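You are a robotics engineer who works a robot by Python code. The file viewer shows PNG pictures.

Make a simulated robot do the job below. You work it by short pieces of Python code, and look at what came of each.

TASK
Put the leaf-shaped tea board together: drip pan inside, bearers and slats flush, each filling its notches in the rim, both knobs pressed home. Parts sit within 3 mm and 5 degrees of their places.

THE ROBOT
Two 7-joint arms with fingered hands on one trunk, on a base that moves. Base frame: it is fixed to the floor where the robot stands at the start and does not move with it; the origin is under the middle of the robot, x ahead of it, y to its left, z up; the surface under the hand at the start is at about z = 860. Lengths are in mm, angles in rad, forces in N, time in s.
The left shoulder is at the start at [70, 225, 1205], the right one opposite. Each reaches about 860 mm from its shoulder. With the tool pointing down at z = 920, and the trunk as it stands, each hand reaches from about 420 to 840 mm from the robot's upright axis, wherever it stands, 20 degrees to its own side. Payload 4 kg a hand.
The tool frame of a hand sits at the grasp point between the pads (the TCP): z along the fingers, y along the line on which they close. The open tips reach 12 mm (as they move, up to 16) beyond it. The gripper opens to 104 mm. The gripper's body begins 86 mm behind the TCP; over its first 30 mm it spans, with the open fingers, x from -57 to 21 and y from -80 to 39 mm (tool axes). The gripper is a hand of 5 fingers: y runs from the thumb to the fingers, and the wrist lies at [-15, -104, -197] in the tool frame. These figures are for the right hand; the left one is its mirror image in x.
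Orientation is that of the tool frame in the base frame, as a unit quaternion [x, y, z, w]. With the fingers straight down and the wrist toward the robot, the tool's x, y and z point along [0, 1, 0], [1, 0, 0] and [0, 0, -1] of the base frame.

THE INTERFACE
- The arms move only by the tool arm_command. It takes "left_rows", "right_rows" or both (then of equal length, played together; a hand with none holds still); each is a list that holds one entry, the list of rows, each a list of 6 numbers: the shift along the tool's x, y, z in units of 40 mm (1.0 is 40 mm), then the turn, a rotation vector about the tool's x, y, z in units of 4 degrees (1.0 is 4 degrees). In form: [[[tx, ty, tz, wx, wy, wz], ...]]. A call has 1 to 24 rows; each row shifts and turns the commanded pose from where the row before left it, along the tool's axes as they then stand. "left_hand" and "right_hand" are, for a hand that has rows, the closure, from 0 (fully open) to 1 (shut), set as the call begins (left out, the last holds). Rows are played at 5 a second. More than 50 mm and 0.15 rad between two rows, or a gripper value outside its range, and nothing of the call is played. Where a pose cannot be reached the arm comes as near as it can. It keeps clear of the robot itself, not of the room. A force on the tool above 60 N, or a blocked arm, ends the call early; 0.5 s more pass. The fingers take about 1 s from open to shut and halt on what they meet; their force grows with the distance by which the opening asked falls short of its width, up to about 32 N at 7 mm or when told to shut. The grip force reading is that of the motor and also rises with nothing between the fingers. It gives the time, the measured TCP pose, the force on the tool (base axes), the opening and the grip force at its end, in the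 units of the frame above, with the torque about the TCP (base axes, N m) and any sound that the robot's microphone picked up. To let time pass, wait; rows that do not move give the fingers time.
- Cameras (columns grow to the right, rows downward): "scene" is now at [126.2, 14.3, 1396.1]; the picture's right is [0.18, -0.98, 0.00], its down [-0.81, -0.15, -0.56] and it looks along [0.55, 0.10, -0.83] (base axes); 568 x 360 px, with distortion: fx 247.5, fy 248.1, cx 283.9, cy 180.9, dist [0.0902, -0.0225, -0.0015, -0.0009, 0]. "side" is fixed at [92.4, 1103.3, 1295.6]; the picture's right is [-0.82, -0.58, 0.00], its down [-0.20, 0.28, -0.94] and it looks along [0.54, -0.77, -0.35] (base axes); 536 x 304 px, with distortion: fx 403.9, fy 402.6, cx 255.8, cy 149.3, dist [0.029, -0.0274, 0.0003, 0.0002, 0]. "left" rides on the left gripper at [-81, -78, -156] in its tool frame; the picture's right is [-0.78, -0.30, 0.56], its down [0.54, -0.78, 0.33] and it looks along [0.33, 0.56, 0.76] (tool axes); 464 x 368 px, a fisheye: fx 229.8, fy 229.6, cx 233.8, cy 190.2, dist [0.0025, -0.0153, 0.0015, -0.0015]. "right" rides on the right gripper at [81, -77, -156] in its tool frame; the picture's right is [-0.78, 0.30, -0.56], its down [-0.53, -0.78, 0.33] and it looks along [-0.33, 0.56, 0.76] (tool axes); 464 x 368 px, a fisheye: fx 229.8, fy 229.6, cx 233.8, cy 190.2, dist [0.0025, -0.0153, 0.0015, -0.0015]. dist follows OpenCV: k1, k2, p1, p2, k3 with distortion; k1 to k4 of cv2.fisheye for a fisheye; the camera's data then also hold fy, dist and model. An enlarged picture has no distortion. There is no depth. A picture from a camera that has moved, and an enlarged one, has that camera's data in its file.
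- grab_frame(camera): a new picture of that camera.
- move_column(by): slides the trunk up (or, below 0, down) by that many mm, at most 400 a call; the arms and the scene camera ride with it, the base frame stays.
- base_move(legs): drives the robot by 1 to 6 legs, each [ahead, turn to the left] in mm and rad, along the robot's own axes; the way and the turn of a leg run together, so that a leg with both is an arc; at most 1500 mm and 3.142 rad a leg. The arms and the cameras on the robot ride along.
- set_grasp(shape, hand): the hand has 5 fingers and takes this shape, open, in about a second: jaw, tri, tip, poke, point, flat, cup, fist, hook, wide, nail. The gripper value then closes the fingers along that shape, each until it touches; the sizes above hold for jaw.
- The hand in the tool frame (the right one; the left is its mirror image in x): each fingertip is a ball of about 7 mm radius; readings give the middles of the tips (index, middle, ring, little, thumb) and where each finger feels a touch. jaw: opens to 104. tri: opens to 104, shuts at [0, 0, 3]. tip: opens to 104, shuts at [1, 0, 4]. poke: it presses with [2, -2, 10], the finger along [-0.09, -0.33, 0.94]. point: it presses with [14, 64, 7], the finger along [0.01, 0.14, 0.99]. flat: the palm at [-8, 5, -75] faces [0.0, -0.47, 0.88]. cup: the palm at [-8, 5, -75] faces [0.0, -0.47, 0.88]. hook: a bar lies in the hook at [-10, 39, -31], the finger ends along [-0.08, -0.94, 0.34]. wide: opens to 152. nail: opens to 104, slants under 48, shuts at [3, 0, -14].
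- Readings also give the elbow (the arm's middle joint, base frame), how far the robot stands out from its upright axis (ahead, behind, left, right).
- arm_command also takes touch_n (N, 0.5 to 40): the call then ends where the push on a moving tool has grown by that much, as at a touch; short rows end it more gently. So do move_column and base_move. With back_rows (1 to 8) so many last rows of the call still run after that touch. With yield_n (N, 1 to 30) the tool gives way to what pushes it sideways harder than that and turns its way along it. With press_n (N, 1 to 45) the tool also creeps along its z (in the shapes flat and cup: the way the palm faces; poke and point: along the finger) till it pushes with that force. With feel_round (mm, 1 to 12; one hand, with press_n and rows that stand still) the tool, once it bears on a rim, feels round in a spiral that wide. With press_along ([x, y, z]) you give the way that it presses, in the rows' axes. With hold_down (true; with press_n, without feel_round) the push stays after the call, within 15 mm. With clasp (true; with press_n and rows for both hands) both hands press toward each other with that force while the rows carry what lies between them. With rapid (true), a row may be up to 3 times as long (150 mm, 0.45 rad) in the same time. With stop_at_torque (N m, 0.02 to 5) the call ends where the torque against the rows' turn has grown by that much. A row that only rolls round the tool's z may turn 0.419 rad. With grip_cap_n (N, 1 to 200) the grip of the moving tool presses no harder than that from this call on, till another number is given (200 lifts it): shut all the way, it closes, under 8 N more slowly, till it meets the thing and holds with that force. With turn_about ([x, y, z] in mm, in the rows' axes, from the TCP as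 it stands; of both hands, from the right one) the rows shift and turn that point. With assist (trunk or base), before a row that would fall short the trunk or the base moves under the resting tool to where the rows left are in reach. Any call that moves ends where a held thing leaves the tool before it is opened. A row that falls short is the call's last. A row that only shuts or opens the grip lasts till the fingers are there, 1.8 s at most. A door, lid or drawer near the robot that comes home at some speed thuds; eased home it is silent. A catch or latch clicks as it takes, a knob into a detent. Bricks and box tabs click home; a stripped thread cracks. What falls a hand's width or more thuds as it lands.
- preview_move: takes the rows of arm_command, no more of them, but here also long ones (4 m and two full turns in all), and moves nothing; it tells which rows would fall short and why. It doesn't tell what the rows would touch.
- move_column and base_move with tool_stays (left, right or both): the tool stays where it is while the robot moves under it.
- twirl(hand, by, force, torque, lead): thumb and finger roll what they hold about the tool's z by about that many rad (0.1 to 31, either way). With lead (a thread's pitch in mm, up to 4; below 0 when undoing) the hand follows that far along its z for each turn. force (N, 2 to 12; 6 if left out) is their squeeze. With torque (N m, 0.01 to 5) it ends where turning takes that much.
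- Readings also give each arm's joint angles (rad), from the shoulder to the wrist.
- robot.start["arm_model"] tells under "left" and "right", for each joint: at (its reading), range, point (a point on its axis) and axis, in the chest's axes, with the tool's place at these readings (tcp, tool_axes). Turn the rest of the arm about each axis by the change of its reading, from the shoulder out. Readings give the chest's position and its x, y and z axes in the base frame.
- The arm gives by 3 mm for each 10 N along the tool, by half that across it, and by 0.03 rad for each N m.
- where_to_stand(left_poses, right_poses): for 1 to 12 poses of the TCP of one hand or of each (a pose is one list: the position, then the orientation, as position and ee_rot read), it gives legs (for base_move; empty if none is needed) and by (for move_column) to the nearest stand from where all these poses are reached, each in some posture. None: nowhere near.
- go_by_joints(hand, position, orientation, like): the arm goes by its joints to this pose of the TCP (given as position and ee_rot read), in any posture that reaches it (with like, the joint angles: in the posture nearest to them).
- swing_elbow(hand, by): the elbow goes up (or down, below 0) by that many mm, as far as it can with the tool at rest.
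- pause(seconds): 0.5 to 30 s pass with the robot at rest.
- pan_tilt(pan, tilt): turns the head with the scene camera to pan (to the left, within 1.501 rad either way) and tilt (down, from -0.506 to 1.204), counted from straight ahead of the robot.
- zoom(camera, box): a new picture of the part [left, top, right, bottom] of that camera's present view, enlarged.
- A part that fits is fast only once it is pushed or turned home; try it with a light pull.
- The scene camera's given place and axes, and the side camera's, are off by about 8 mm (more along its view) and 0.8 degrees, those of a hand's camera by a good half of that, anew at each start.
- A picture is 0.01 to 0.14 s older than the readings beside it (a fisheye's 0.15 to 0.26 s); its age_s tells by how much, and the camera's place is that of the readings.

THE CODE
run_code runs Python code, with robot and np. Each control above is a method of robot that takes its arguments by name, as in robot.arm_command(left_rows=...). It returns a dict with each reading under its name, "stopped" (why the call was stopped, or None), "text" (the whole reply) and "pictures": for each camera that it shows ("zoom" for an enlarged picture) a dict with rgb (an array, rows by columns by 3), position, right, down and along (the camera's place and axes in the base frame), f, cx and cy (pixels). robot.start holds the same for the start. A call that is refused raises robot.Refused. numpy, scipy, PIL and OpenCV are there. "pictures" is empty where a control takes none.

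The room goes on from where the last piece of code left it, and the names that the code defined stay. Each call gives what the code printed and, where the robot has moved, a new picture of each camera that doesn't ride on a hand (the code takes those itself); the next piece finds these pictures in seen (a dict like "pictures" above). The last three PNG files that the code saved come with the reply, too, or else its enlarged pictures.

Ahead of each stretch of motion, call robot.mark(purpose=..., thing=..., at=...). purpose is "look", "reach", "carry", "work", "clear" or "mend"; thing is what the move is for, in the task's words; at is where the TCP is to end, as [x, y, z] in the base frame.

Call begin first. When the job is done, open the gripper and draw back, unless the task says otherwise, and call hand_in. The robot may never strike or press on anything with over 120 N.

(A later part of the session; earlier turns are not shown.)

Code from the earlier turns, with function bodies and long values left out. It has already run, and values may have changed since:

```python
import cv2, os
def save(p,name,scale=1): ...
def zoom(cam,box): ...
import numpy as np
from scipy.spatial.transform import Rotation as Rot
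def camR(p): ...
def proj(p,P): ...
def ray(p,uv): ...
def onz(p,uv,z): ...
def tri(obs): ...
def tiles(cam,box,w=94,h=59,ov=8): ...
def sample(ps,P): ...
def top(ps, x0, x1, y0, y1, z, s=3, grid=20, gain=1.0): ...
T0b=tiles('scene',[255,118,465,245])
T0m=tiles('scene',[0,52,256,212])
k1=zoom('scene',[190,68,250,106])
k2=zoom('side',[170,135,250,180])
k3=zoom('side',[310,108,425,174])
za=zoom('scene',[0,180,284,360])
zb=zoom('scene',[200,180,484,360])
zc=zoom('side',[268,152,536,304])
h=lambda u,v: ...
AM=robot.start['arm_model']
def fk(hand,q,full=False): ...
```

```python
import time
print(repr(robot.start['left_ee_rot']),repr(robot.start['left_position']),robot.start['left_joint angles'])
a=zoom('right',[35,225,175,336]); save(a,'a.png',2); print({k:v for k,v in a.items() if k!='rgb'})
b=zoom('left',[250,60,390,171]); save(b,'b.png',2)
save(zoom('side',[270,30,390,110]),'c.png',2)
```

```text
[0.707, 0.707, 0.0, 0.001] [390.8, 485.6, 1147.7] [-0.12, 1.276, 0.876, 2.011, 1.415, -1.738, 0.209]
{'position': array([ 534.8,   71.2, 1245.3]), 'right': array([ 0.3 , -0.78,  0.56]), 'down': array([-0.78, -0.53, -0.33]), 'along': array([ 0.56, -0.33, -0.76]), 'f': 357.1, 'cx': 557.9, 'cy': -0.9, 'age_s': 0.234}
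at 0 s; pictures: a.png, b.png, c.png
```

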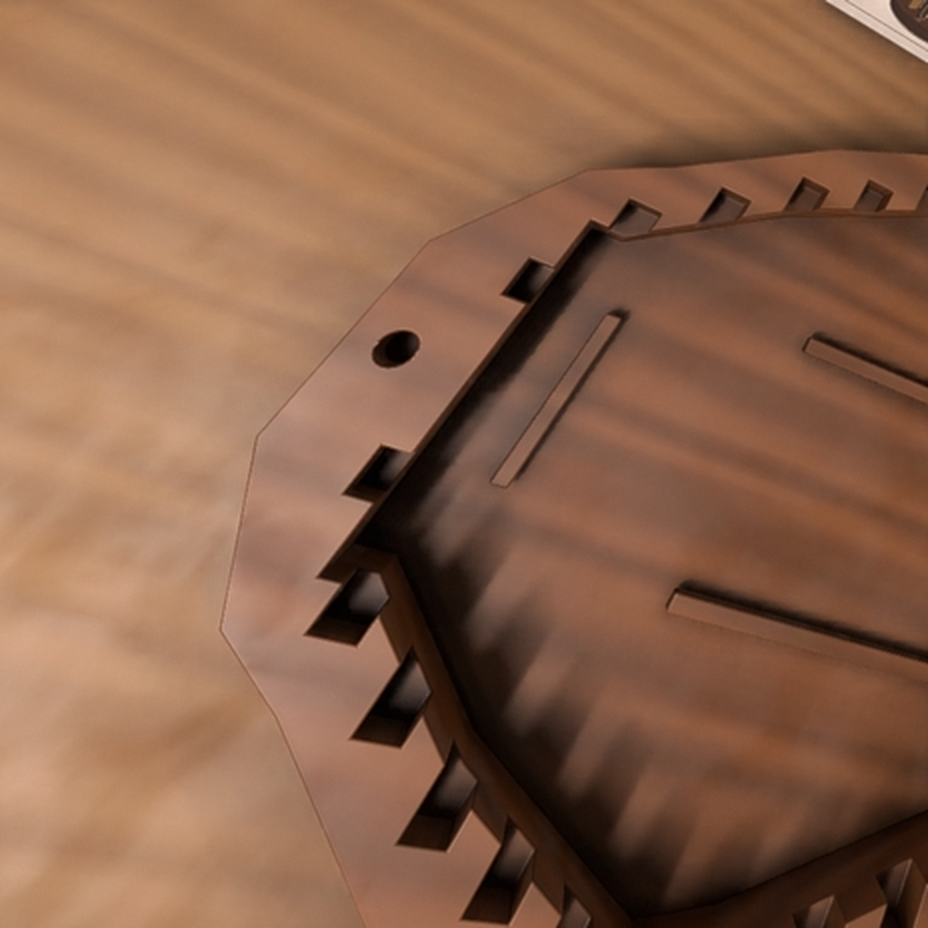

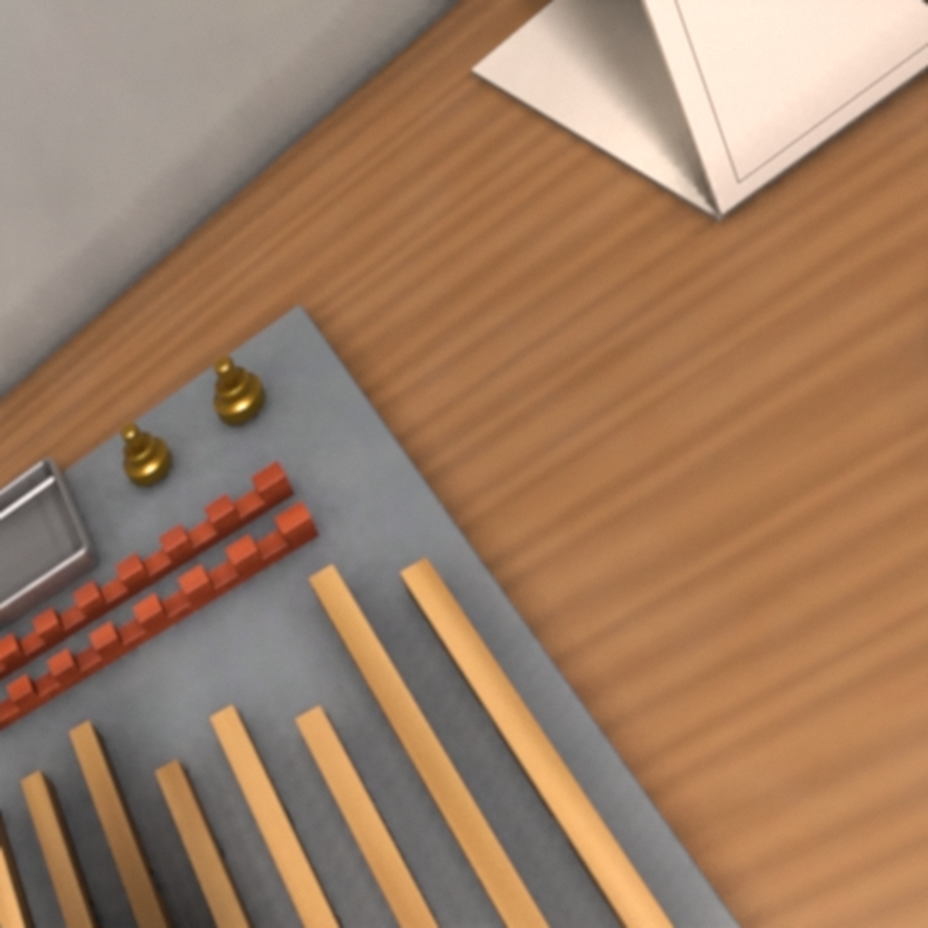

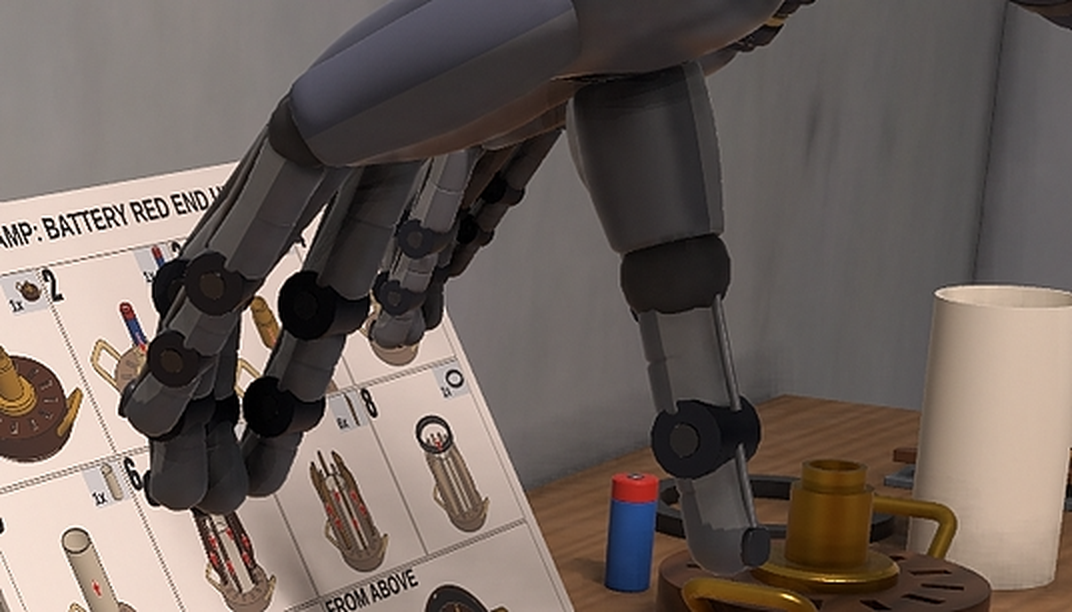

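```python
def zoom_at(cam,P,half=None,base=None):
    # 6x enlargement centred on the 3D point P
    if base is None: base=robot.grab_frame(camera=cam)['pictures'][cam]
    H,W=base['rgb'].shape[:2]; u,v=proj(base,P)
    w=half*2 if half else W/6; hh=w*H/W
    l=int(np.clip(u-w/2,0,W-w)); t=int(np.clip(v-hh/2,0,H-hh))
    return zoom(cam,[l,t,int(l+w),int(t+hh)])
V0={}
V0['scene']=T0b+T0m
V0['side']=tiles('side',[45,140,365,304],90,51)+tiles('side',[310,108,425,174],90,51)
V0['left']=tiles('left',[170,65,464,290],78,62)
V0['right']=tiles('right',[0,20,120,170],78,62)+tiles('right',[35,225,300,368],78,62)
print({k:len(v) for k,v in V0.items()})
save(top(V0['side'],370,910,250,830,880,s=1.8),'a.png')
save(top(V0['left'],370,910,250,830,880,s=1.8),'b.png')
save(top(V0['scene'],370,910,250,830,880,s=1.8),'c.png')
```

```text
{'scene': 18, 'side': 20, 'left': 25, 'right': 18}
at 0 s; pictures: a.png, b.png, c.png
```

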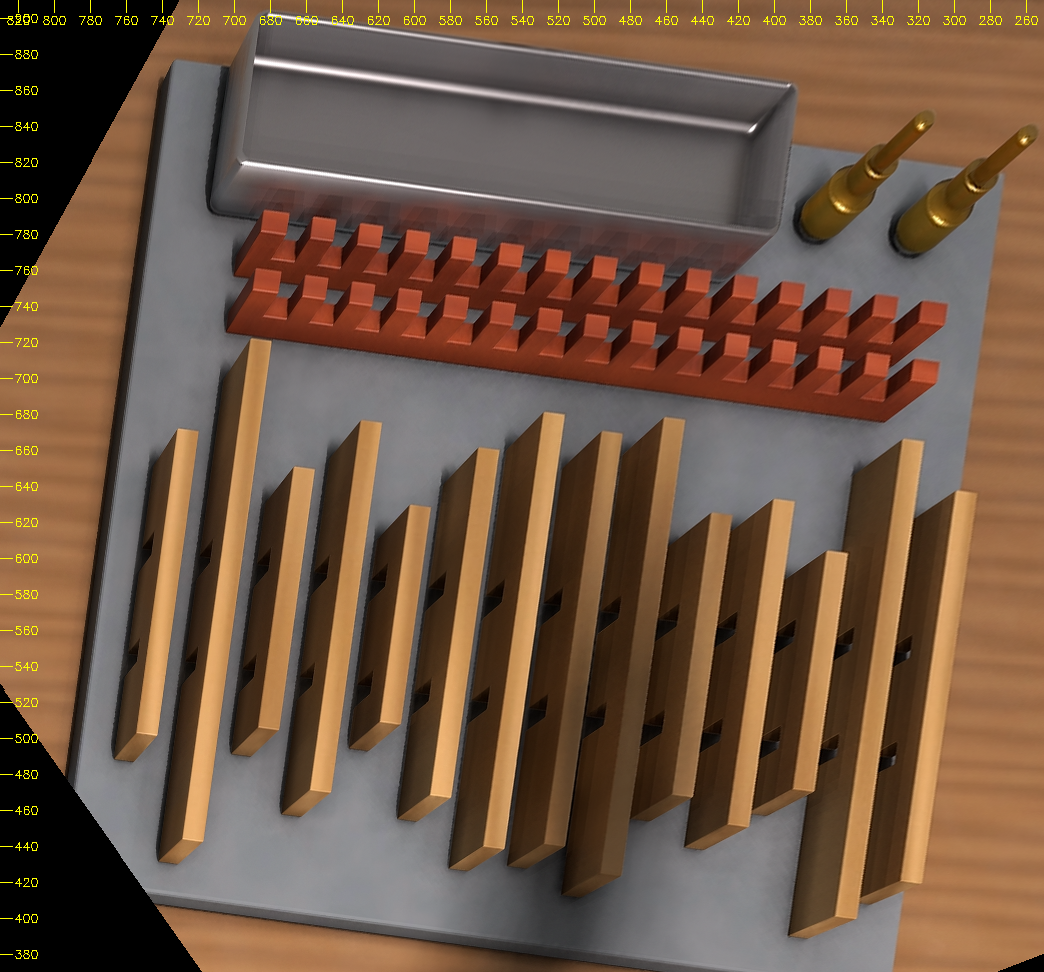

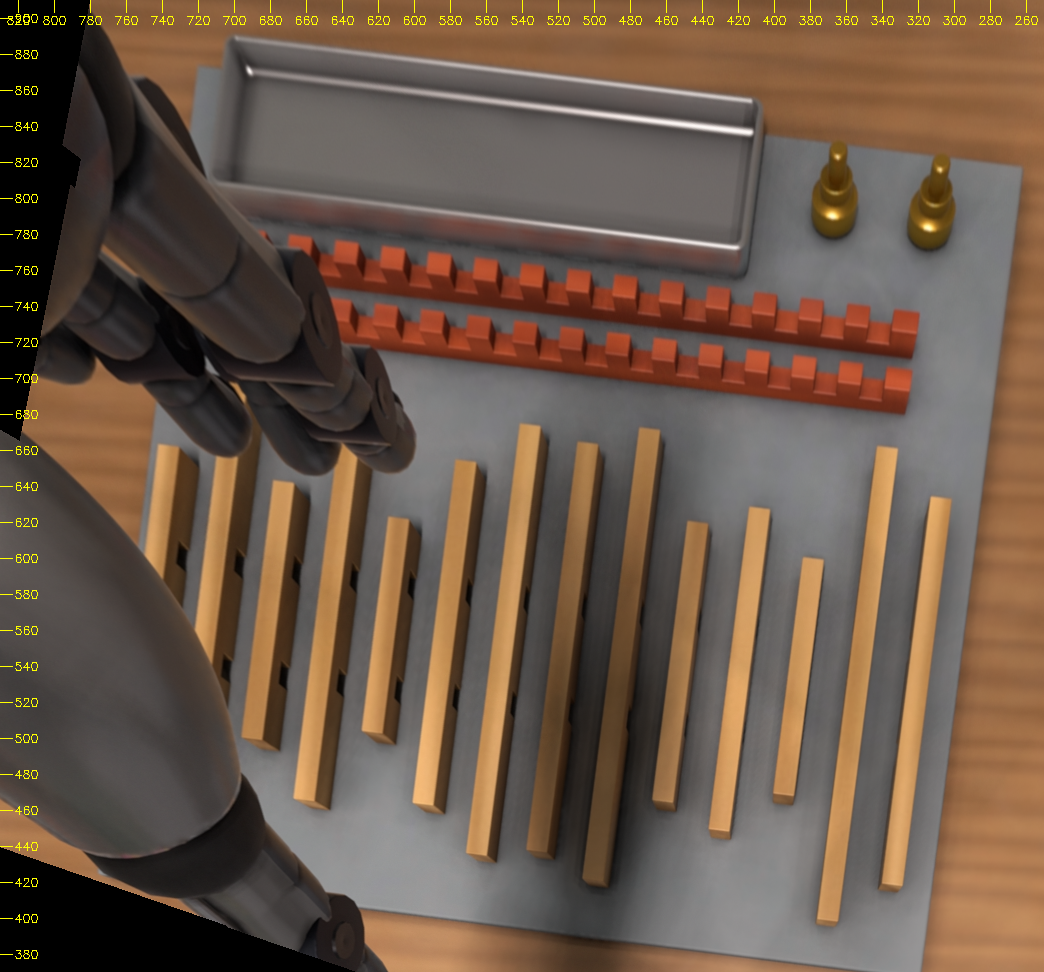

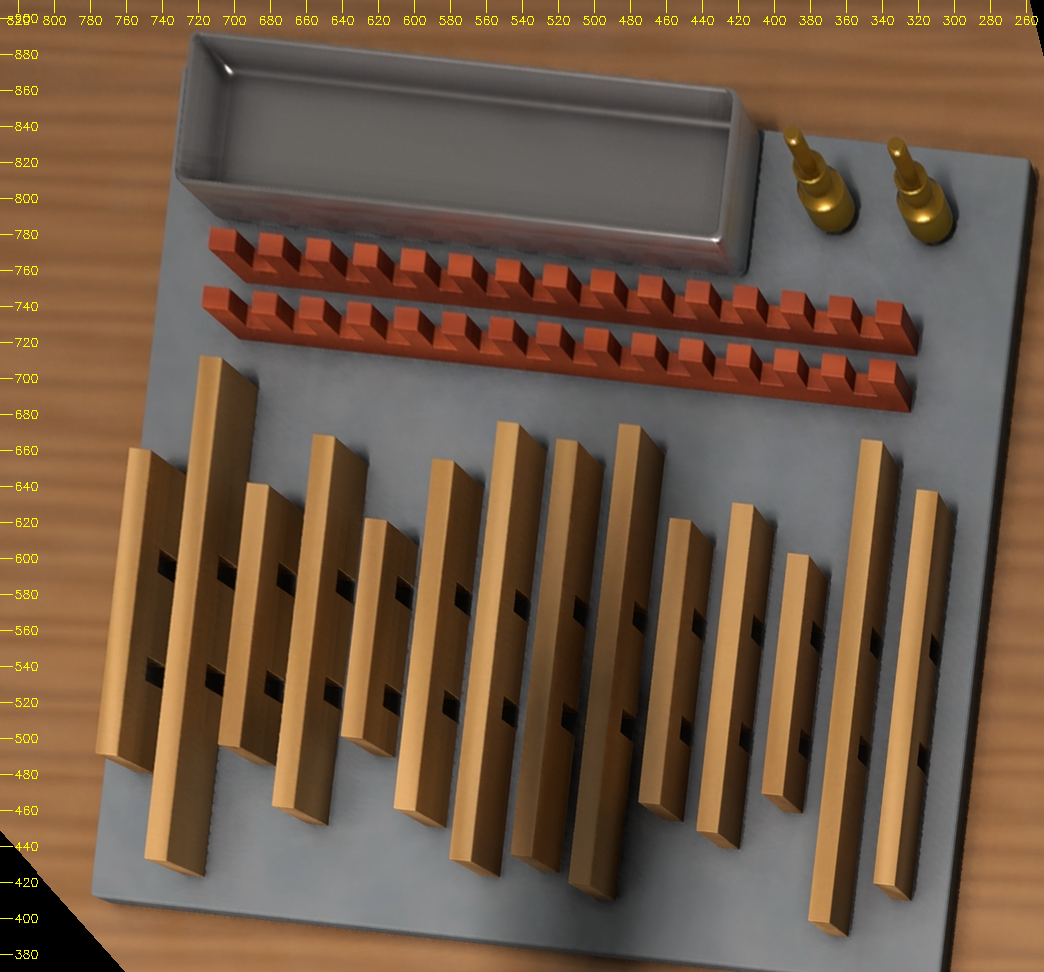

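```python
save(top(V0['side'],330,700,-360,160,910,s=2.4,gain=1.4),'a.png')
save(top(V0['right'],330,700,-360,160,910,s=2.4,gain=1.4),'b.png')
save(top(V0['scene'],330,700,-360,160,910,s=2.4,gain=1.4),'c.png')
```

```text
at 0 s; pictures: a.png, b.png, c.png
```

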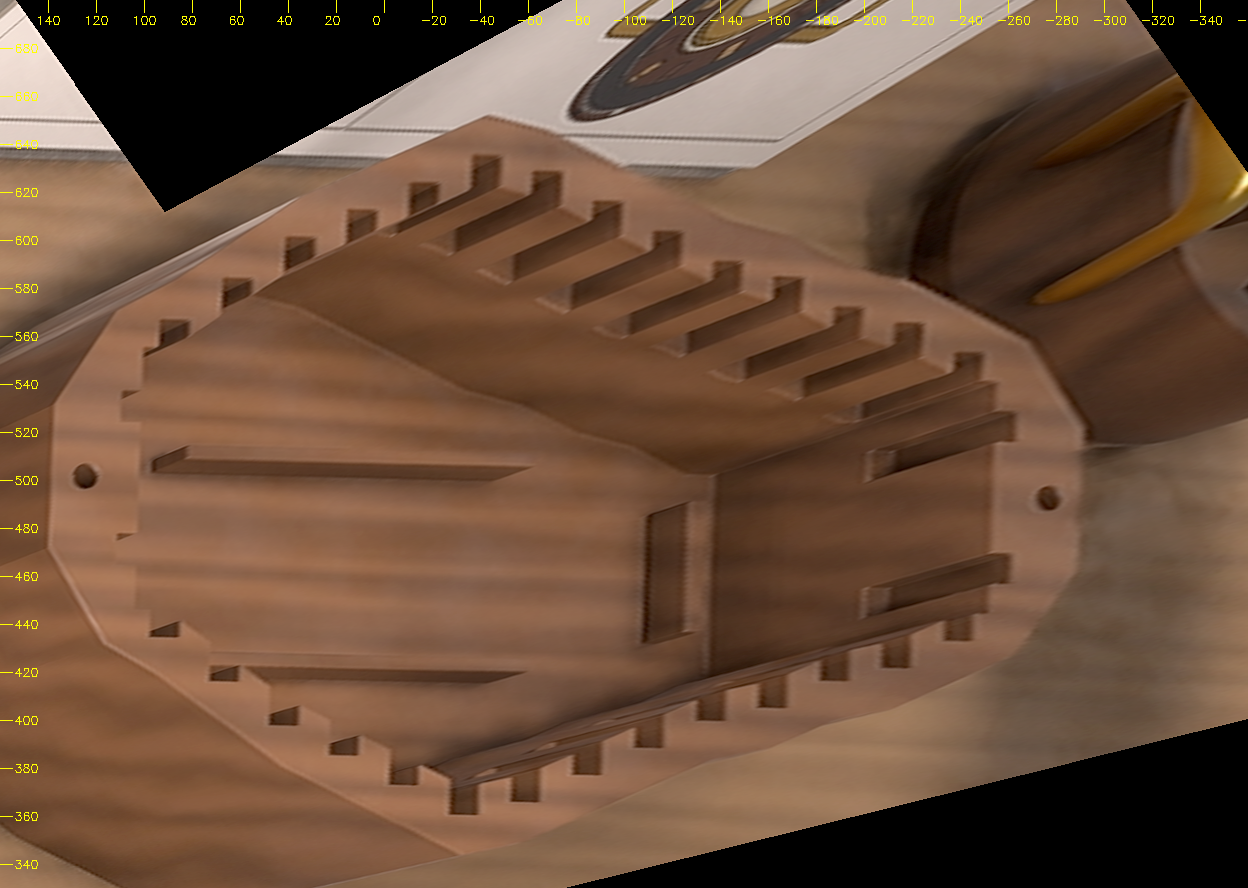

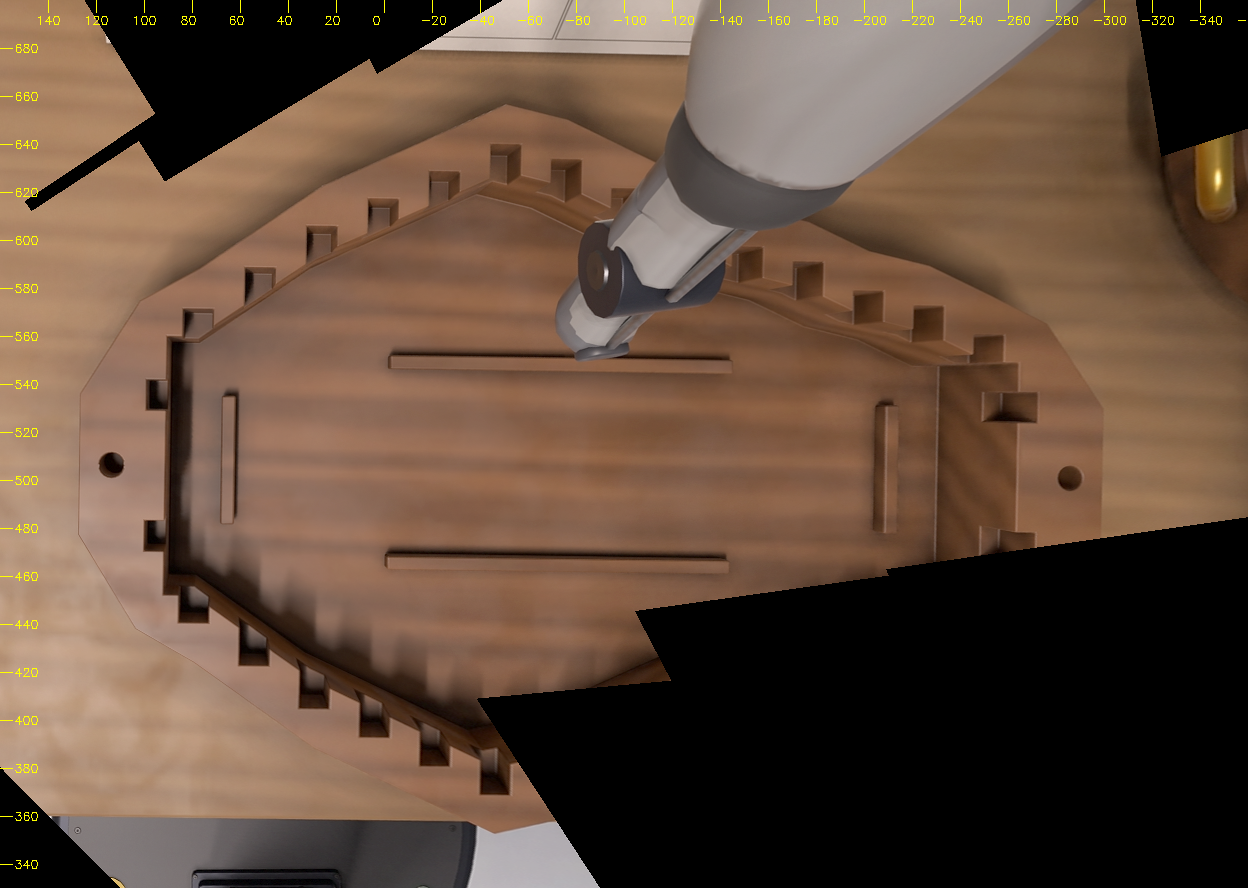

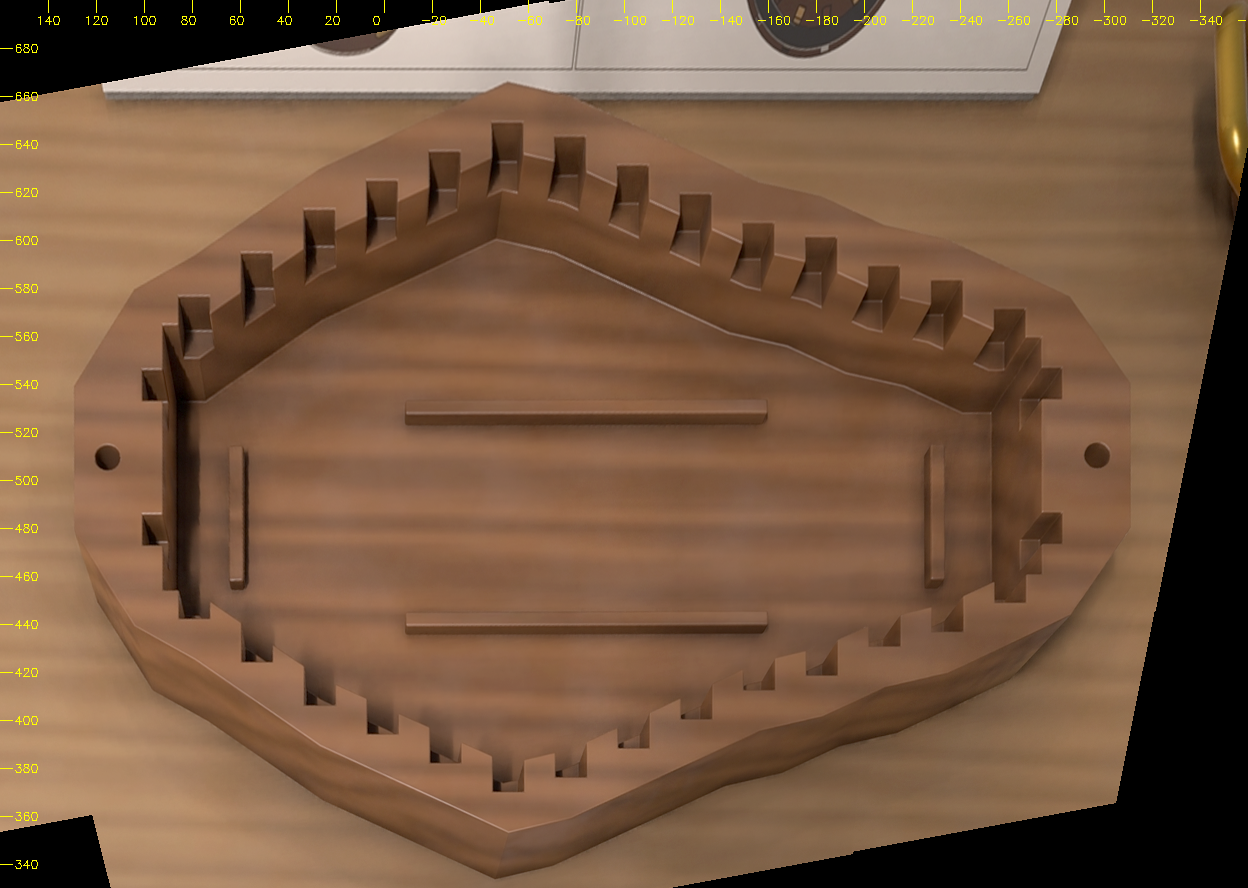

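```python
from scipy.optimize import least_squares
def mp(c,r): return np.array([910-r/1.8,830-c/1.8,880.])
def bp(c,r): return np.array([700-r/2.4,160-c/2.4,910.])
names='abcdefghijklmn'
SF={'scene':[(927,490),(872,440),(798,554),(743,504),(680,519),(629,424),(567,439),(508,422),(443,460),(376,519),(324,435),(258,483),(211,356),(140,449)],
'left':[(941,498),(887,448),(813,558),(760,508),(698,522),(650,429),(588,443),(531,425),(466,461),(399,518),None,(284,482),None,(169,445)],
'side':[(966,491),(913,440),(837,552),(785,500),(722,514),(675,419),(612,432),(554,413),(489,449),(421,506),(371,422),(304,468),(260,340),(188,430)]}
SN={'scene':[(885,884),(819,921),(773,795),(707,832),(649,803),(579,884),(522,857),(460,860),(405,810),(352,738),(283,807),(230,745),(156,859),(107,754)],
'left':[(890,885),(827,921),(783,795),(720,830),(663,801),(594,878),(538,851),(478,853),(423,803),(372,732),(304,799),(253,738),None,None],
'side':[(911,882),(847,918),(804,791),(740,825),(683,796),(611,875),(555,846),(494,849),(441,797),(390,723),(321,792),(270,728),(194,840),(147,734)]}
BF={'scene':[(194.5,296.5),(257,253),(319.5,209),(382,180.5),(444.5,151.5),(507,122.5),(569.5,137),(632.5,165.5),(695.5,194.5),(758.5,223),(821,237.5),(884,266),(947,281),(1010,309.5)],
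'right':[(198.5,309.5),(260.5,268),(322,226.5),(383,199),(444.5,171.5),(505.5,144.5),(566,159.5),None,None,None,(808,262),(868.5,291),(928.5,306),(988.5,335.5)],
'side':[(175,320),(238,278.5),(300.5,237),(362.5,210),(424.5,183),(486,156),(547,171),(607.5,201),(668,231),(728,261),(788.5,277),(848.5,307),(908.5,323),(968.5,353)]}
BN={'scene':[(194.5,617.5),(257,661),(320,704.5),(382.5,733.5),(445.5,762.5),(508,791),(571,776.5),(634,747.5),(696.5,718.5),(759.5,689.5),(822,675),(885,646),(948,631),(1011,602)],
'right':[(193.5,622),(253.5,665),(313.5,708),(374,737),(434.5,765.5),(494.5,794.5)]+[None]*8,
'side':[(164,636),(224,680.5),(284,724.5),(343.5,754.5),(403.5,784),(463.5,814),(525,801),(587,774),(649,747),(710.5,720),(772.5,707),(834.5,680),(896.5,667),(958,640)]}
BH={'scene':[(107,457.5),(1097,455)],'right':[(111,465),(1070,478)],'side':[(85,476),(1048,498)]}
CAMS=['scene','side','left','right']
def corr(p,c):
    # c: rotvec(3, camera frame), shift(3, camera frame)
    R=camR(p); R2=Rot.from_rotvec(c[:3]).as_matrix().T@R
    q=dict(p); q['right'],q['down'],q['along']=R2; q['position']=p['position']+c[3:]@R; return q
OB=[] # (cam, key, direction in camera frame)
def addob(cam,key,P):
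    p=V0[cam][0]; d=camR(p)@(P-p['position']); OB.append((cam,key,d/np.linalg.norm(d)))
for tab,kk,fn in ((SF,'sf',mp),(SN,'sn',mp),(BF,'bf',bp),(BN,'bn',bp),(BH,'bh',bp)):
    for cam,l in tab.items():
        for i,c in enumerate(l):
            if c: addob(cam,(kk,i),fn(*c))
def unpack(x):
    C={c:x[6*i:6*i+6] for i,c in enumerate(CAMS)}; x=x[24:]
    B=x[:6]; NL=x[6:20]; zs=x[20]; S=x[21:].reshape(14,4); return C,B,NL,zs,S
def pt(key,B,NL,zs,S):
    k,i=key
    if k[0]=='s':
        s=1 if k=='sf' else -1; return np.array([S[i,0]+s*S[i,3]/2*np.cos(S[i,2]),S[i,1]+s*S[i,3]/2*np.sin(S[i,2]),zs])
    if k=='bh': u,v=0,B[5]*(1-2*i)
    else: u,v=NL[i]/2*(1 if k=='bf' else -1),(6.5-i)*B[4]
    c,s=np.cos(B[3]),np.sin(B[3]); return np.array([B[0]+c*u-s*v,B[1]+s*u+c*v,B[2]])
SIG={'scene':(0.008,4,6),'side':(0.008,4,6),'left':(0.0045,2.3,3.4),'right':(0.0045,2.3,3.4)}
def res(x):
    C,B,NL,zs,S=unpack(x); cs={c:corr(V0[c][0],C[c]) for c in CAMS}; Rs={c:camR(cs[c]) for c in CAMS}; r=[]
    for cam,key,d in OB:
        v=Rs[cam]@(pt(key,B,NL,zs,S)-cs[cam]['position']); r.append(np.cross(v,d)/0.3)
    for c in CAMS: r.append(C[c][:3]/SIG[c][0]); r.append(C[c][3:]/np.array([SIG[c][1],SIG[c][1],SIG[c][2]]))
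    return np.concatenate(r)
S_=[]
for i in range(14):
    a,b=mp(*SF['scene'][i]),mp(*SN['scene'][i]); S_.append([*((a+b)/2)[:2],-0.11,np.linalg.norm(a-b)])
x0=np.r_[np.zeros(24),[508,-90,908,0,26,205],[(BN['scene'][i][1]-BF['scene'][i][1])/2.4 for i in range(14)],883,np.ravel(S_)]
sol=least_squares(res,x0,x_scale='jac'); C,B,NL,zs,S=unpack(sol.x)
print(np.sqrt(np.mean(sol.fun[:-24]**2))*0.3)
cov=np.linalg.inv(sol.jac.T@sol.jac); sd=np.sqrt(np.diag(cov))
for c in CAMS: print(c,np.degrees(C[c][:3]),C[c][3:])
print(B,np.degrees(B[3]),sd[24:30]); print(NL); print(zs); S2=S.copy(); S2[:,2]=np.degrees(S2[:,2]); print(S2)
```

```text
0.12132746560486393
scene [0.05 0.44 0.82] [-5.34  5.76  7.56]
side [-0.09 -0.19 -0.39] [ 2.21  1.12 -1.65]
left [-0.22 -0.04  0.12] [ 1.3  -1.83 -4.21]
right [-0.23  0.07 -0.17] [ 0.2  -2.56  0.16]
[503.83 -90.05 904.37  -0.02  25.93 204.51] -0.8734887450579676 [2.06 2.39 2.55 0.   0.13 0.99]
[132.72 168.74 204.77 228.75 252.63 276.58 264.69 240.74 216.75 192.86 180.85 156.97 144.83 120.82]
883.3484112433771
[[522.64 319.41  -7.22 215.4 ]
 [526.51 351.91  -7.15 263.29]
 [530.67 384.58  -7.05 131.69]
 [534.86 417.    -7.12 179.18]
 [539.04 449.88  -7.14 155.29]
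 [543.29 482.46  -7.16 250.72]
 [547.24 515.14  -7.08 227.82]
 [551.57 547.76  -7.11 239.25]
 [555.5  580.7   -7.18 191.09]
 [559.67 613.49  -7.35 119.41]
 [564.01 646.03  -7.19 203.43]
 [568.32 678.56  -6.98 143.03]
 [572.66 711.36  -7.05 275.06]
 [576.64 744.14  -7.12 166.8 ]]
at 0 s; pictures: none, as the robot has not moved
```

```python
def CV(view,cam=None): return [corr(p,C[cam]) for p in view]
W0={c:CV(V0[c],c) for c in CAMS}
def plane(ps,O,U,V,ur,vr,s=8,gain=1.3,tick=5):
    # picture of the plane O+u*U+v*V ; u to the right, v up
    us=ur[0]+np.arange(int((ur[1]-ur[0])*s))/s; vs=vr[1]-np.arange(int((vr[1]-vr[0])*s))/s
    P=np.asarray(O,float)+us[None,:,None]*np.asarray(U,float)+vs[:,None,None]*np.asarray(V,float)
    im=sample(ps,P); im=np.ascontiguousarray((255*(im/255.)**(1/gain)).astype(np.uint8))
    if tick:
        for u in np.arange(np.ceil(ur[0]/tick)*tick,ur[1],tick):
            c=int(round((u-ur[0])*s)); cv2.line(im,(c,0),(c,8),(0,255,255),1); cv2.putText(im,'%g'%u,(c-8,20),0,0.35,(0,255,255),1)
        for v in np.arange(np.ceil(vr[0]/tick)*tick,vr[1],tick):
            r=int(round((vr[1]-v)*s)); cv2.line(im,(0,r),(8,r),(0,255,255),1); cv2.putText(im,'%g'%v,(10,r+4),0,0.35,(0,255,255),1)
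    return im
def Rz(a): return Rot.from_rotvec([0,0,a]).as_matrix()
Z=np.array([0,0,1.])
Rb=Rz(B[3]); Ob=B[:3].copy(); ub,vb=Rb[:,0],Rb[:,1]
am=np.mean(S[:,2]); Rm=Rz(am); um,vm=Rm[:,0],Rm[:,1]
# slat n end face (side camera), slat n side face, slat a side face (scene)
i=13; c=np.array([S[i,0],S[i,1],zs])
a=plane(W0['side'],c-um*S[i,3]/2,-vm,Z,(-15,15),(-25,8),s=12)
b=plane(W0['side'],c+vm*6,-um,Z,(-45,45),(-25,8),s=12)
save(np.hstack([a,b]),'a.png')
# board: left end, top plane
a=plane(W0['scene'],Ob,-vb,ub,(-222,-130),(-45,95),s=7)
b=plane(W0['right'],Ob,-vb,ub,(-222,-130),(-45,95),s=7)
save(np.hstack([a,b]),'b.png')
Om=np.array([S[:,0].mean(),S[:,1].mean(),zs])
save(np.vstack([plane(W0[c],Om,-vm,um,(-215,265),(145,320),s=2.6,tick=20) for c in ('scene','left')]),'c.png')
print(Om,np.degrees(am))
```

```text
[549.47 531.6  883.35] -7.135680115014914
at 0 s; pictures: a.png, b.png, c.png
```

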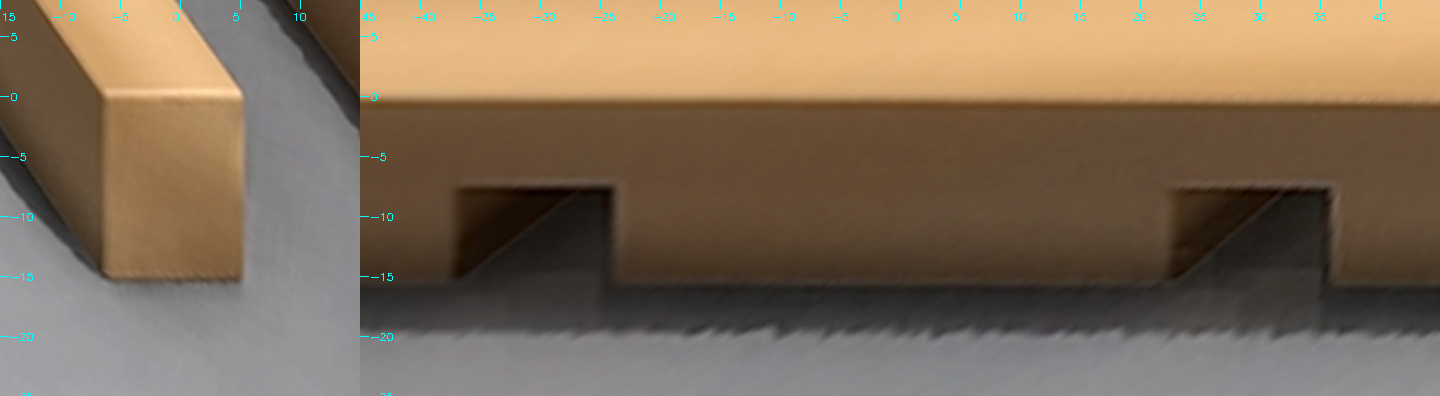

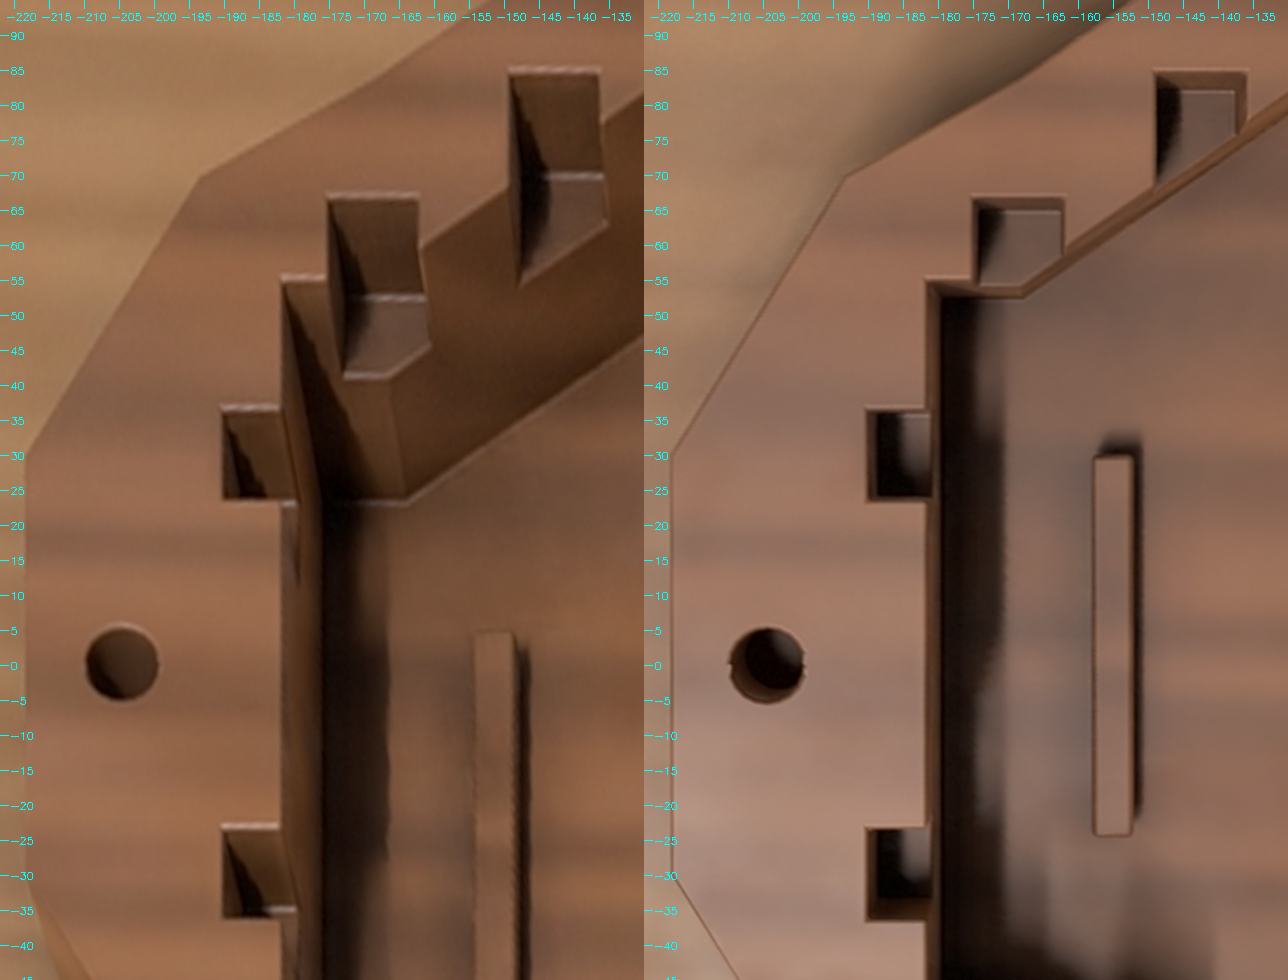

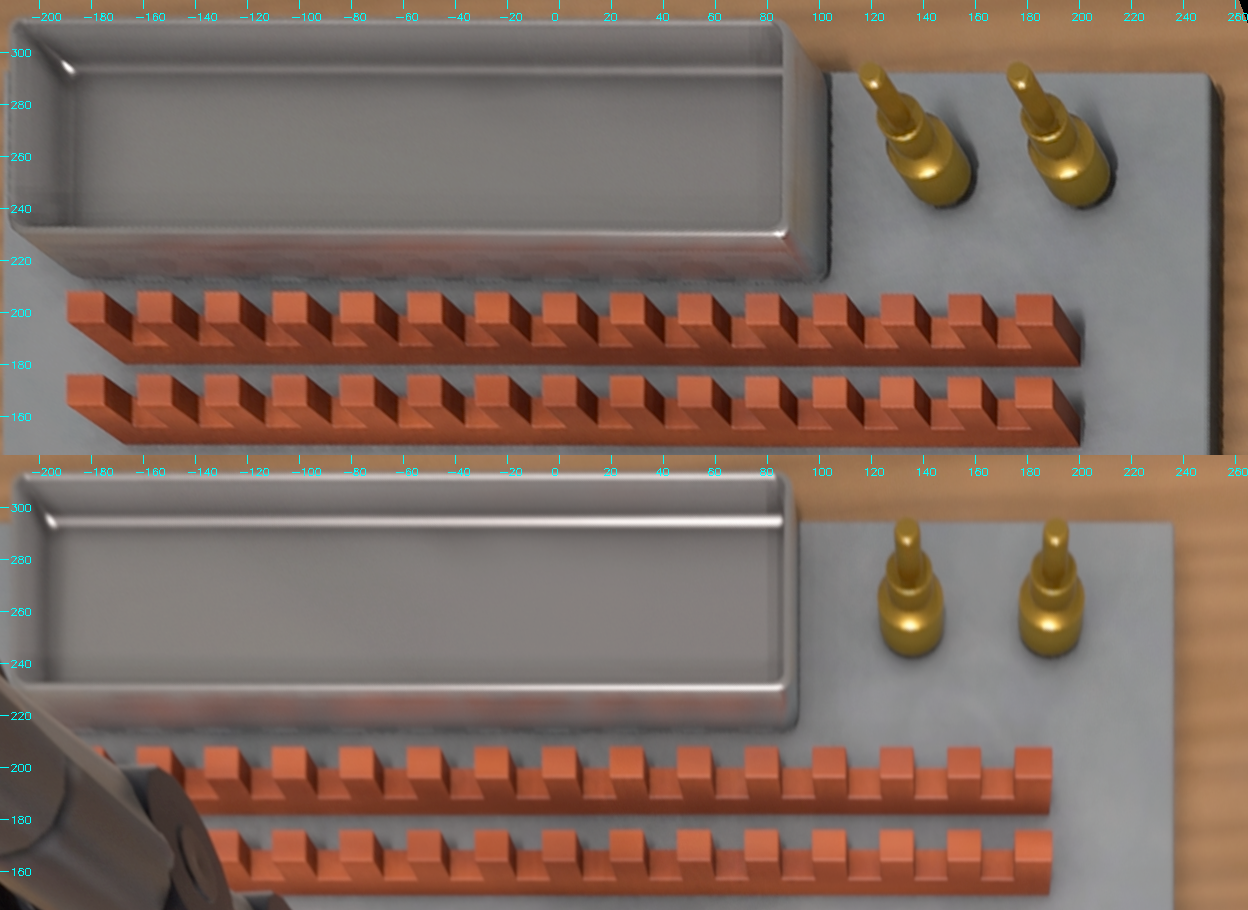

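```python
def Rtool(yaw,pitch=0.,roll=0.):
    # fingers down; tool y points along heading yaw ; pitch about tool y, roll about tool x
    y=np.array([np.cos(yaw),np.sin(yaw),0]); z=np.array([0,0,-1.]); R=np.stack([np.cross(y,z),y,z],1)
    return R@Rot.from_rotvec([0,pitch,0]).as_matrix()@Rot.from_rotvec([roll,0,0]).as_matrix()
def ik(hand,P,R,stand,q0,zc=1205,n=80):
    Rs=Rz(stand[2]); Pl=Rs.T@(P-np.array([stand[0],stand[1],zc])); Rl=Rs.T@R
    rg=np.array(AM[hand]['range']); q=np.array(q0,float); mid=rg.mean(1); hw=(rg[:,1]-rg[:,0])/2
    for it in range(n):
        p,r,pts,ax=fk(hand,q,True)
        e=np.r_[(Pl-p)/300,Rot.from_matrix(Rl@r.T).as_rotvec()]
        J=np.vstack([np.cross(ax,p-pts).T/300,ax.T])
        Ji=J.T@np.linalg.inv(J@J.T+1e-3*np.eye(6))
        g=-((q-mid)/hw)**7*0.3*(it<n-10)
        dq=Ji@e+(np.eye(7)-Ji@J)@g; dq*=min(1,0.3/np.abs(dq).max()); q=np.clip(q+dq,rg[:,0],rg[:,1])
    p,r,pts,ax=fk(hand,q,True)
    err=np.linalg.norm(Pl-p)+300*np.linalg.norm(Rot.from_matrix(Rl@r.T).as_rotvec())
    return q,err,np.minimum(q-rg[:,0],rg[:,1]-q),Rs@pts[3]+[stand[0],stand[1],zc]
qL=AM['left']['at']; yb=B[3]
poses={'pan':(Om+271*um+62*vm,Rtool(am)),'panP':(Ob-[0,0,20],Rtool(yb)),
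 'nA':(np.r_[S[13,:2],883],Rtool(am-np.pi/2)),'jA':(np.r_[S[9,:2],883],Rtool(am-np.pi/2)),'fA':(np.r_[S[5,:2],883],Rtool(am-np.pi/2)),'aA':(np.r_[S[0,:2],883],Rtool(am-np.pi/2)),
 'nAp':(np.r_[S[13,:2],883],Rtool(am-np.pi/2,0.3)),'nB':(np.r_[S[13,:2],883],Rtool(am+np.pi/2)),'jB':(np.r_[S[9,:2],883],Rtool(am+np.pi/2)),
 'p1':(Ob+169*vb,Rtool(yb-np.pi/2)),'p14':(Ob-169*vb,Rtool(yb-np.pi/2))}
for stand,zc in [((50,150,-0.6),1205),((50,220,-0.6),1205),((50,220,-0.75),1205),((50,220,-0.75),1300),((50,220,-0.6),1300)]:
    print(stand,zc)
    for k,(P,R) in poses.items():
        q,e,m,el=ik('left',P,R,stand,qL,zc); print('  ',k,round(e,1),q,'marg',round(m.min(),2),m.argmin()+1,'elbow',el.round())
```

```text
(50, 150, -0.6) 1205
   pan 0.0 [ 0.05  1.07  0.5   0.98  1.04 -1.07 -0.32] marg 0.94 6 elbow [ 421.  525. 1057.]
   panP 300.3 [-1.15  2.57  0.96  1.96  1.06 -1.4   2.46] marg 0.0 1 elbow [ 547.  283. 1311.]
   nA 36.7 [-0.24  1.39 -0.04  0.08  2.16 -1.9  -2.61] marg 0.04 4 elbow [ 422.  561. 1143.]
   jA 0.0 [-0.83  0.99  1.11  1.13  1.75 -1.84 -1.94] marg 0.17 6 elbow [ 300.  598. 1088.]
   fA 0.0 [-0.78  0.83  1.03  1.67  1.73 -1.71 -1.54] marg 0.29 6 elbow [ 262.  586. 1049.]
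   aA 0.0 [-0.63  0.83  0.72  2.07  1.61 -1.5  -1.09] marg 0.44 4 elbow [ 283.  568. 1023.]
   nAp 11.1 [-0.69  1.32  0.59  0.14  2.17 -1.83 -2.77] marg 0.11 4 elbow [ 390.  580. 1140.]
   nB 0.0 [-0.17  0.6   1.31  1.56 -0.13 -1.62  0.73] marg 0.39 6 elbow [317. 484. 946.]
   jB 0.0 [-0.1   0.37  1.12  1.97 -0.28 -1.85  0.82] marg 0.15 6 elbow [293. 420. 904.]
   p1 0.0 [ 0.39  1.06 -0.56  2.2   1.23 -1.11 -0.17] marg 0.31 4 elbow [ 461.  484. 1055.]
   p14 378.5 [-1.15  2.57  0.96  1.52  1.57 -0.37  0.41] marg 0.0 1 elbow [ 547.  283. 1311.]
(50, 220, -0.6) 1205
   pan 0.0 [ 0.    1.07  0.38  1.2   0.99 -1.06 -0.05] marg 0.95 6 elbow [ 415.  597. 1052.]
   panP 407.1 [-1.15  2.57  1.01  1.82  1.12 -1.4   2.43] marg 0.0 1 elbow [ 547.  353. 1312.]
   nA 0.0 [-0.76  1.2   0.96  0.66  1.78 -1.87 -2.23] marg 0.13 6 elbow [ 358.  661. 1121.]
   jA 0.0 [-0.8   0.91  1.07  1.42  1.75 -1.77 -1.72] marg 0.24 6 elbow [ 282.  663. 1067.]
   fA 0.0 [-0.71  0.82  0.91  1.84  1.7  -1.62 -1.35] marg 0.38 6 elbow [ 270.  648. 1037.]
   aA 0.0 [-0.5   0.95  0.47  2.14  1.54 -1.34 -0.89] marg 0.38 4 elbow [ 328.  633. 1034.]
   nAp 0.0 [-0.79  0.97  1.25  0.91  1.7  -1.81 -2.3 ] marg 0.2 6 elbow [ 298.  666. 1080.]
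   nB 0.0 [-0.12  0.49  1.2   1.77 -0.2  -1.75  0.79] marg 0.26 6 elbow [309. 522. 923.]
   jB 0.0 [-0.82  0.83  0.82  2.1   0.47 -1.92  1.84] marg 0.08 6 elbow [ 259.  658. 1051.]
   p1 0.0 [ 0.65  0.88 -0.8   2.09  1.13 -1.16 -0.06] marg 0.43 4 elbow [ 493.  486. 1038.]
   p14 497.5 [-1.15  2.57  1.    1.4   1.62 -0.38  0.4 ] marg 0.0 1 elbow [ 547.  353. 1312.]
(50, 220, -0.75) 1205
   pan 0.0 [-0.19  0.92  0.88  1.22  0.85 -1.19 -0.21] marg 0.82 6 elbow [ 422.  551. 1018.]
   panP 295.4 [-1.15  2.57  0.94  1.84  1.14 -1.39  2.45] marg 0.0 1 elbow [ 562.  277. 1311.]
   nA 0.0 [-0.9   1.1   1.29  0.5   1.58 -1.96 -2.36] marg 0.05 6 elbow [ 387.  627. 1118.]
   jA 0.0 [-0.91  0.75  1.29  1.38  1.71 -1.85 -1.79] marg 0.16 6 elbow [ 289.  633. 1061.]
   fA 0.0 [-0.82  0.64  1.14  1.84  1.68 -1.72 -1.42] marg 0.29 6 elbow [ 267.  615. 1027.]
   aA 0.0 [-0.66  0.69  0.78  2.18  1.51 -1.5  -0.97] marg 0.33 4 elbow [ 304.  593. 1002.]
   nAp 0.0 [-0.91  0.88  1.5   0.78  1.61 -1.88 -2.41] marg 0.13 6 elbow [ 324.  636. 1083.]
   nB 0.0 [-0.02  0.45  1.54  1.75 -0.35 -1.65  0.54] marg 0.35 6 elbow [360. 458. 916.]
   jB 0.0 [ 0.54  0.12  1.54  2.11 -0.81 -1.52  0.23] marg 0.4 4 elbow [417. 268. 926.]
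   p1 0.0 [ 0.39  1.06 -0.56  2.2   1.13 -1.1  -0.01] marg 0.31 4 elbow [ 506.  490. 1055.]
   p14 378.7 [-1.15  2.57  0.92  1.39  1.69 -0.37  0.36] marg 0.0 1 elbow [ 562.  277. 1310.]
(50, 220, -0.75) 1300
   pan 0.0 [-0.08  0.8   0.81  1.04  0.8  -1.01 -0.36] marg 1.0 6 elbow [ 421.  520. 1081.]
   panP 414.7 [-1.15  2.57  0.79  1.82  1.   -1.28  2.64] marg 0.0 1 elbow [ 563.  279. 1403.]
   nA 19.7 [-0.79  1.18  0.34  0.3   2.33 -1.7  -2.56] marg 0.26 4 elbow [ 411.  611. 1202.]
   jA 0.0 [-0.79  0.73  1.07  1.21  1.62 -1.7  -1.96] marg 0.3 6 elbow [ 297.  617. 1129.]
   fA 0.0 [-0.74  0.58  0.94  1.68  1.54 -1.59 -1.6 ] marg 0.42 6 elbow [ 261.  595. 1094.]
   aA 0.0 [-0.61  0.57  0.6   2.01  1.35 -1.39 -1.18] marg 0.51 4 elbow [ 278.  571. 1068.]
   nAp 0.0 [-0.72  0.95  1.23  0.43  1.59 -1.74 -2.68] marg 0.27 6 elbow [ 364.  617. 1163.]
   nB 0.0 [-0.16  0.34  1.44  1.59 -0.25 -1.44  0.77] marg 0.57 6 elbow [309. 463. 999.]
   jB 0.0 [ 0.02  0.05  1.32  1.94 -0.49 -1.55  0.78] marg 0.45 2 elbow [287. 355. 972.]
   p1 0.0 [ 0.13  0.87 -0.46  2.05  0.96 -1.03 -0.21] marg 0.47 4 elbow [ 457.  486. 1086.]
   p14 479.0 [-1.15  2.57  0.79  1.41  1.2  -0.19  0.86] marg 0.0 1 elbow [ 563.  279. 1403.]
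(50, 220, -0.6) 1300
   pan 0.0 [ 0.11  0.89  0.36  1.    0.89 -0.92 -0.22] marg 0.97 4 elbow [ 416.  558. 1101.]
   panP 514.7 [-1.15  2.57  0.87  1.82  0.97 -1.32  2.62] marg 0.0 1 elbow [ 548.  354. 1404.]
   nA 3.6 [-0.01  1.21  0.29  0.12  1.61 -1.78 -2.57] marg 0.09 4 elbow [ 424.  612. 1187.]
   jA 0.0 [-0.68  0.88  0.81  1.25  1.7  -1.61 -1.89] marg 0.39 6 elbow [ 290.  649. 1138.]
   fA 0.0 [-0.64  0.76  0.69  1.68  1.58 -1.49 -1.53] marg 0.52 1 elbow [ 265.  632. 1105.]
   aA 0.0 [-0.46  0.83  0.26  1.97  1.41 -1.22 -1.08] marg 0.55 4 elbow [ 308.  614. 1094.]
   nAp 0.0 [-0.59  0.99  0.95  0.64  1.71 -1.67 -2.53] marg 0.34 6 elbow [ 326.  649. 1155.]
   nB 0.0 [-0.09  0.36  1.19  1.61 -0.27 -1.48  0.86] marg 0.52 6 elbow [292. 488. 998.]
   jB 0.0 [ 0.07  0.03  1.09  1.93 -0.56 -1.57  0.82] marg 0.43 2 elbow [278. 370. 972.]
   p1 0.0 [ 0.4   0.76 -0.73  1.94  0.98 -1.06 -0.24] marg 0.57 4 elbow [ 449.  484. 1078.]
   p14 584.1 [-1.15  2.57  0.86  1.43  1.11 -0.23  0.9 ] marg 0.0 1 elbow [ 548.  354. 1404.]
at 0 s; pictures: none, as the robot has not moved
```

```python
a=plane(W0['side'],Om+vm*189.5,-um,Z,(-225,-155),(-25,8),s=10)
b=plane(W0['side'],Om+vm*210,-um,Z,(-320,-222),(-25,8),s=10)
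save(np.hstack([a,b]),'a.png')
a=plane(W0['side'],Om+vm*-133+um*262,-np.array([0.77,0.63,0])/np.hypot(.77,.63),Z,(-25,25),(-25,25),s=10)
print(tri([(k1c:=corr(k1,C['scene']),h(435,227)),(k2c:=corr(k2,C['side']),h(402,279))]))
print(tri([(k1c,h(734,282)),(k2c,h(606,210))]))
k3c=corr(k3,C['side']); zac=corr(zoom('scene',[260,120,365,186]),C['scene'])
X,e=tri([(zac,h(676,445)),(k3c,h(318,353))]); print('rib',Rb.T@(X-Ob),e)
X,e=tri([(zac,h(674,464)),(k3c,h(319,367))]); print('rib foot',Rb.T@(X-Ob),e)
zr=Ob.copy(); zr[2]-=27.5
save(np.hstack([plane(W0[c],zr,-vb,ub,(-175,175),(-60,60),s=4,tick=10) for c in ('scene',)]),'b.png')
save(np.hstack([plane(W0[c],zr,-vb,ub,(-175,175),(-60,60),s=4,tick=10) for c in ('right',)]),'c.png')
```

```text
(array([799.51, 364.33, 900.85]), [np.float64(0.2235171060627777), np.float64(0.2235171060628397)])
(array([793.01, 309.68, 900.72]), [np.float64(0.13969114242860176), np.float64(0.13969114242883698)])
rib [ 44.99  79.71 -31.96] [np.float64(0.11409717788391342), np.float64(0.11409717788414003)]
rib foot [ 43.92  79.41 -37.18] [np.float64(0.39819514561163105), np.float64(0.3981951456115952)]
at 0 s; pictures: a.png, b.png, c.png
```

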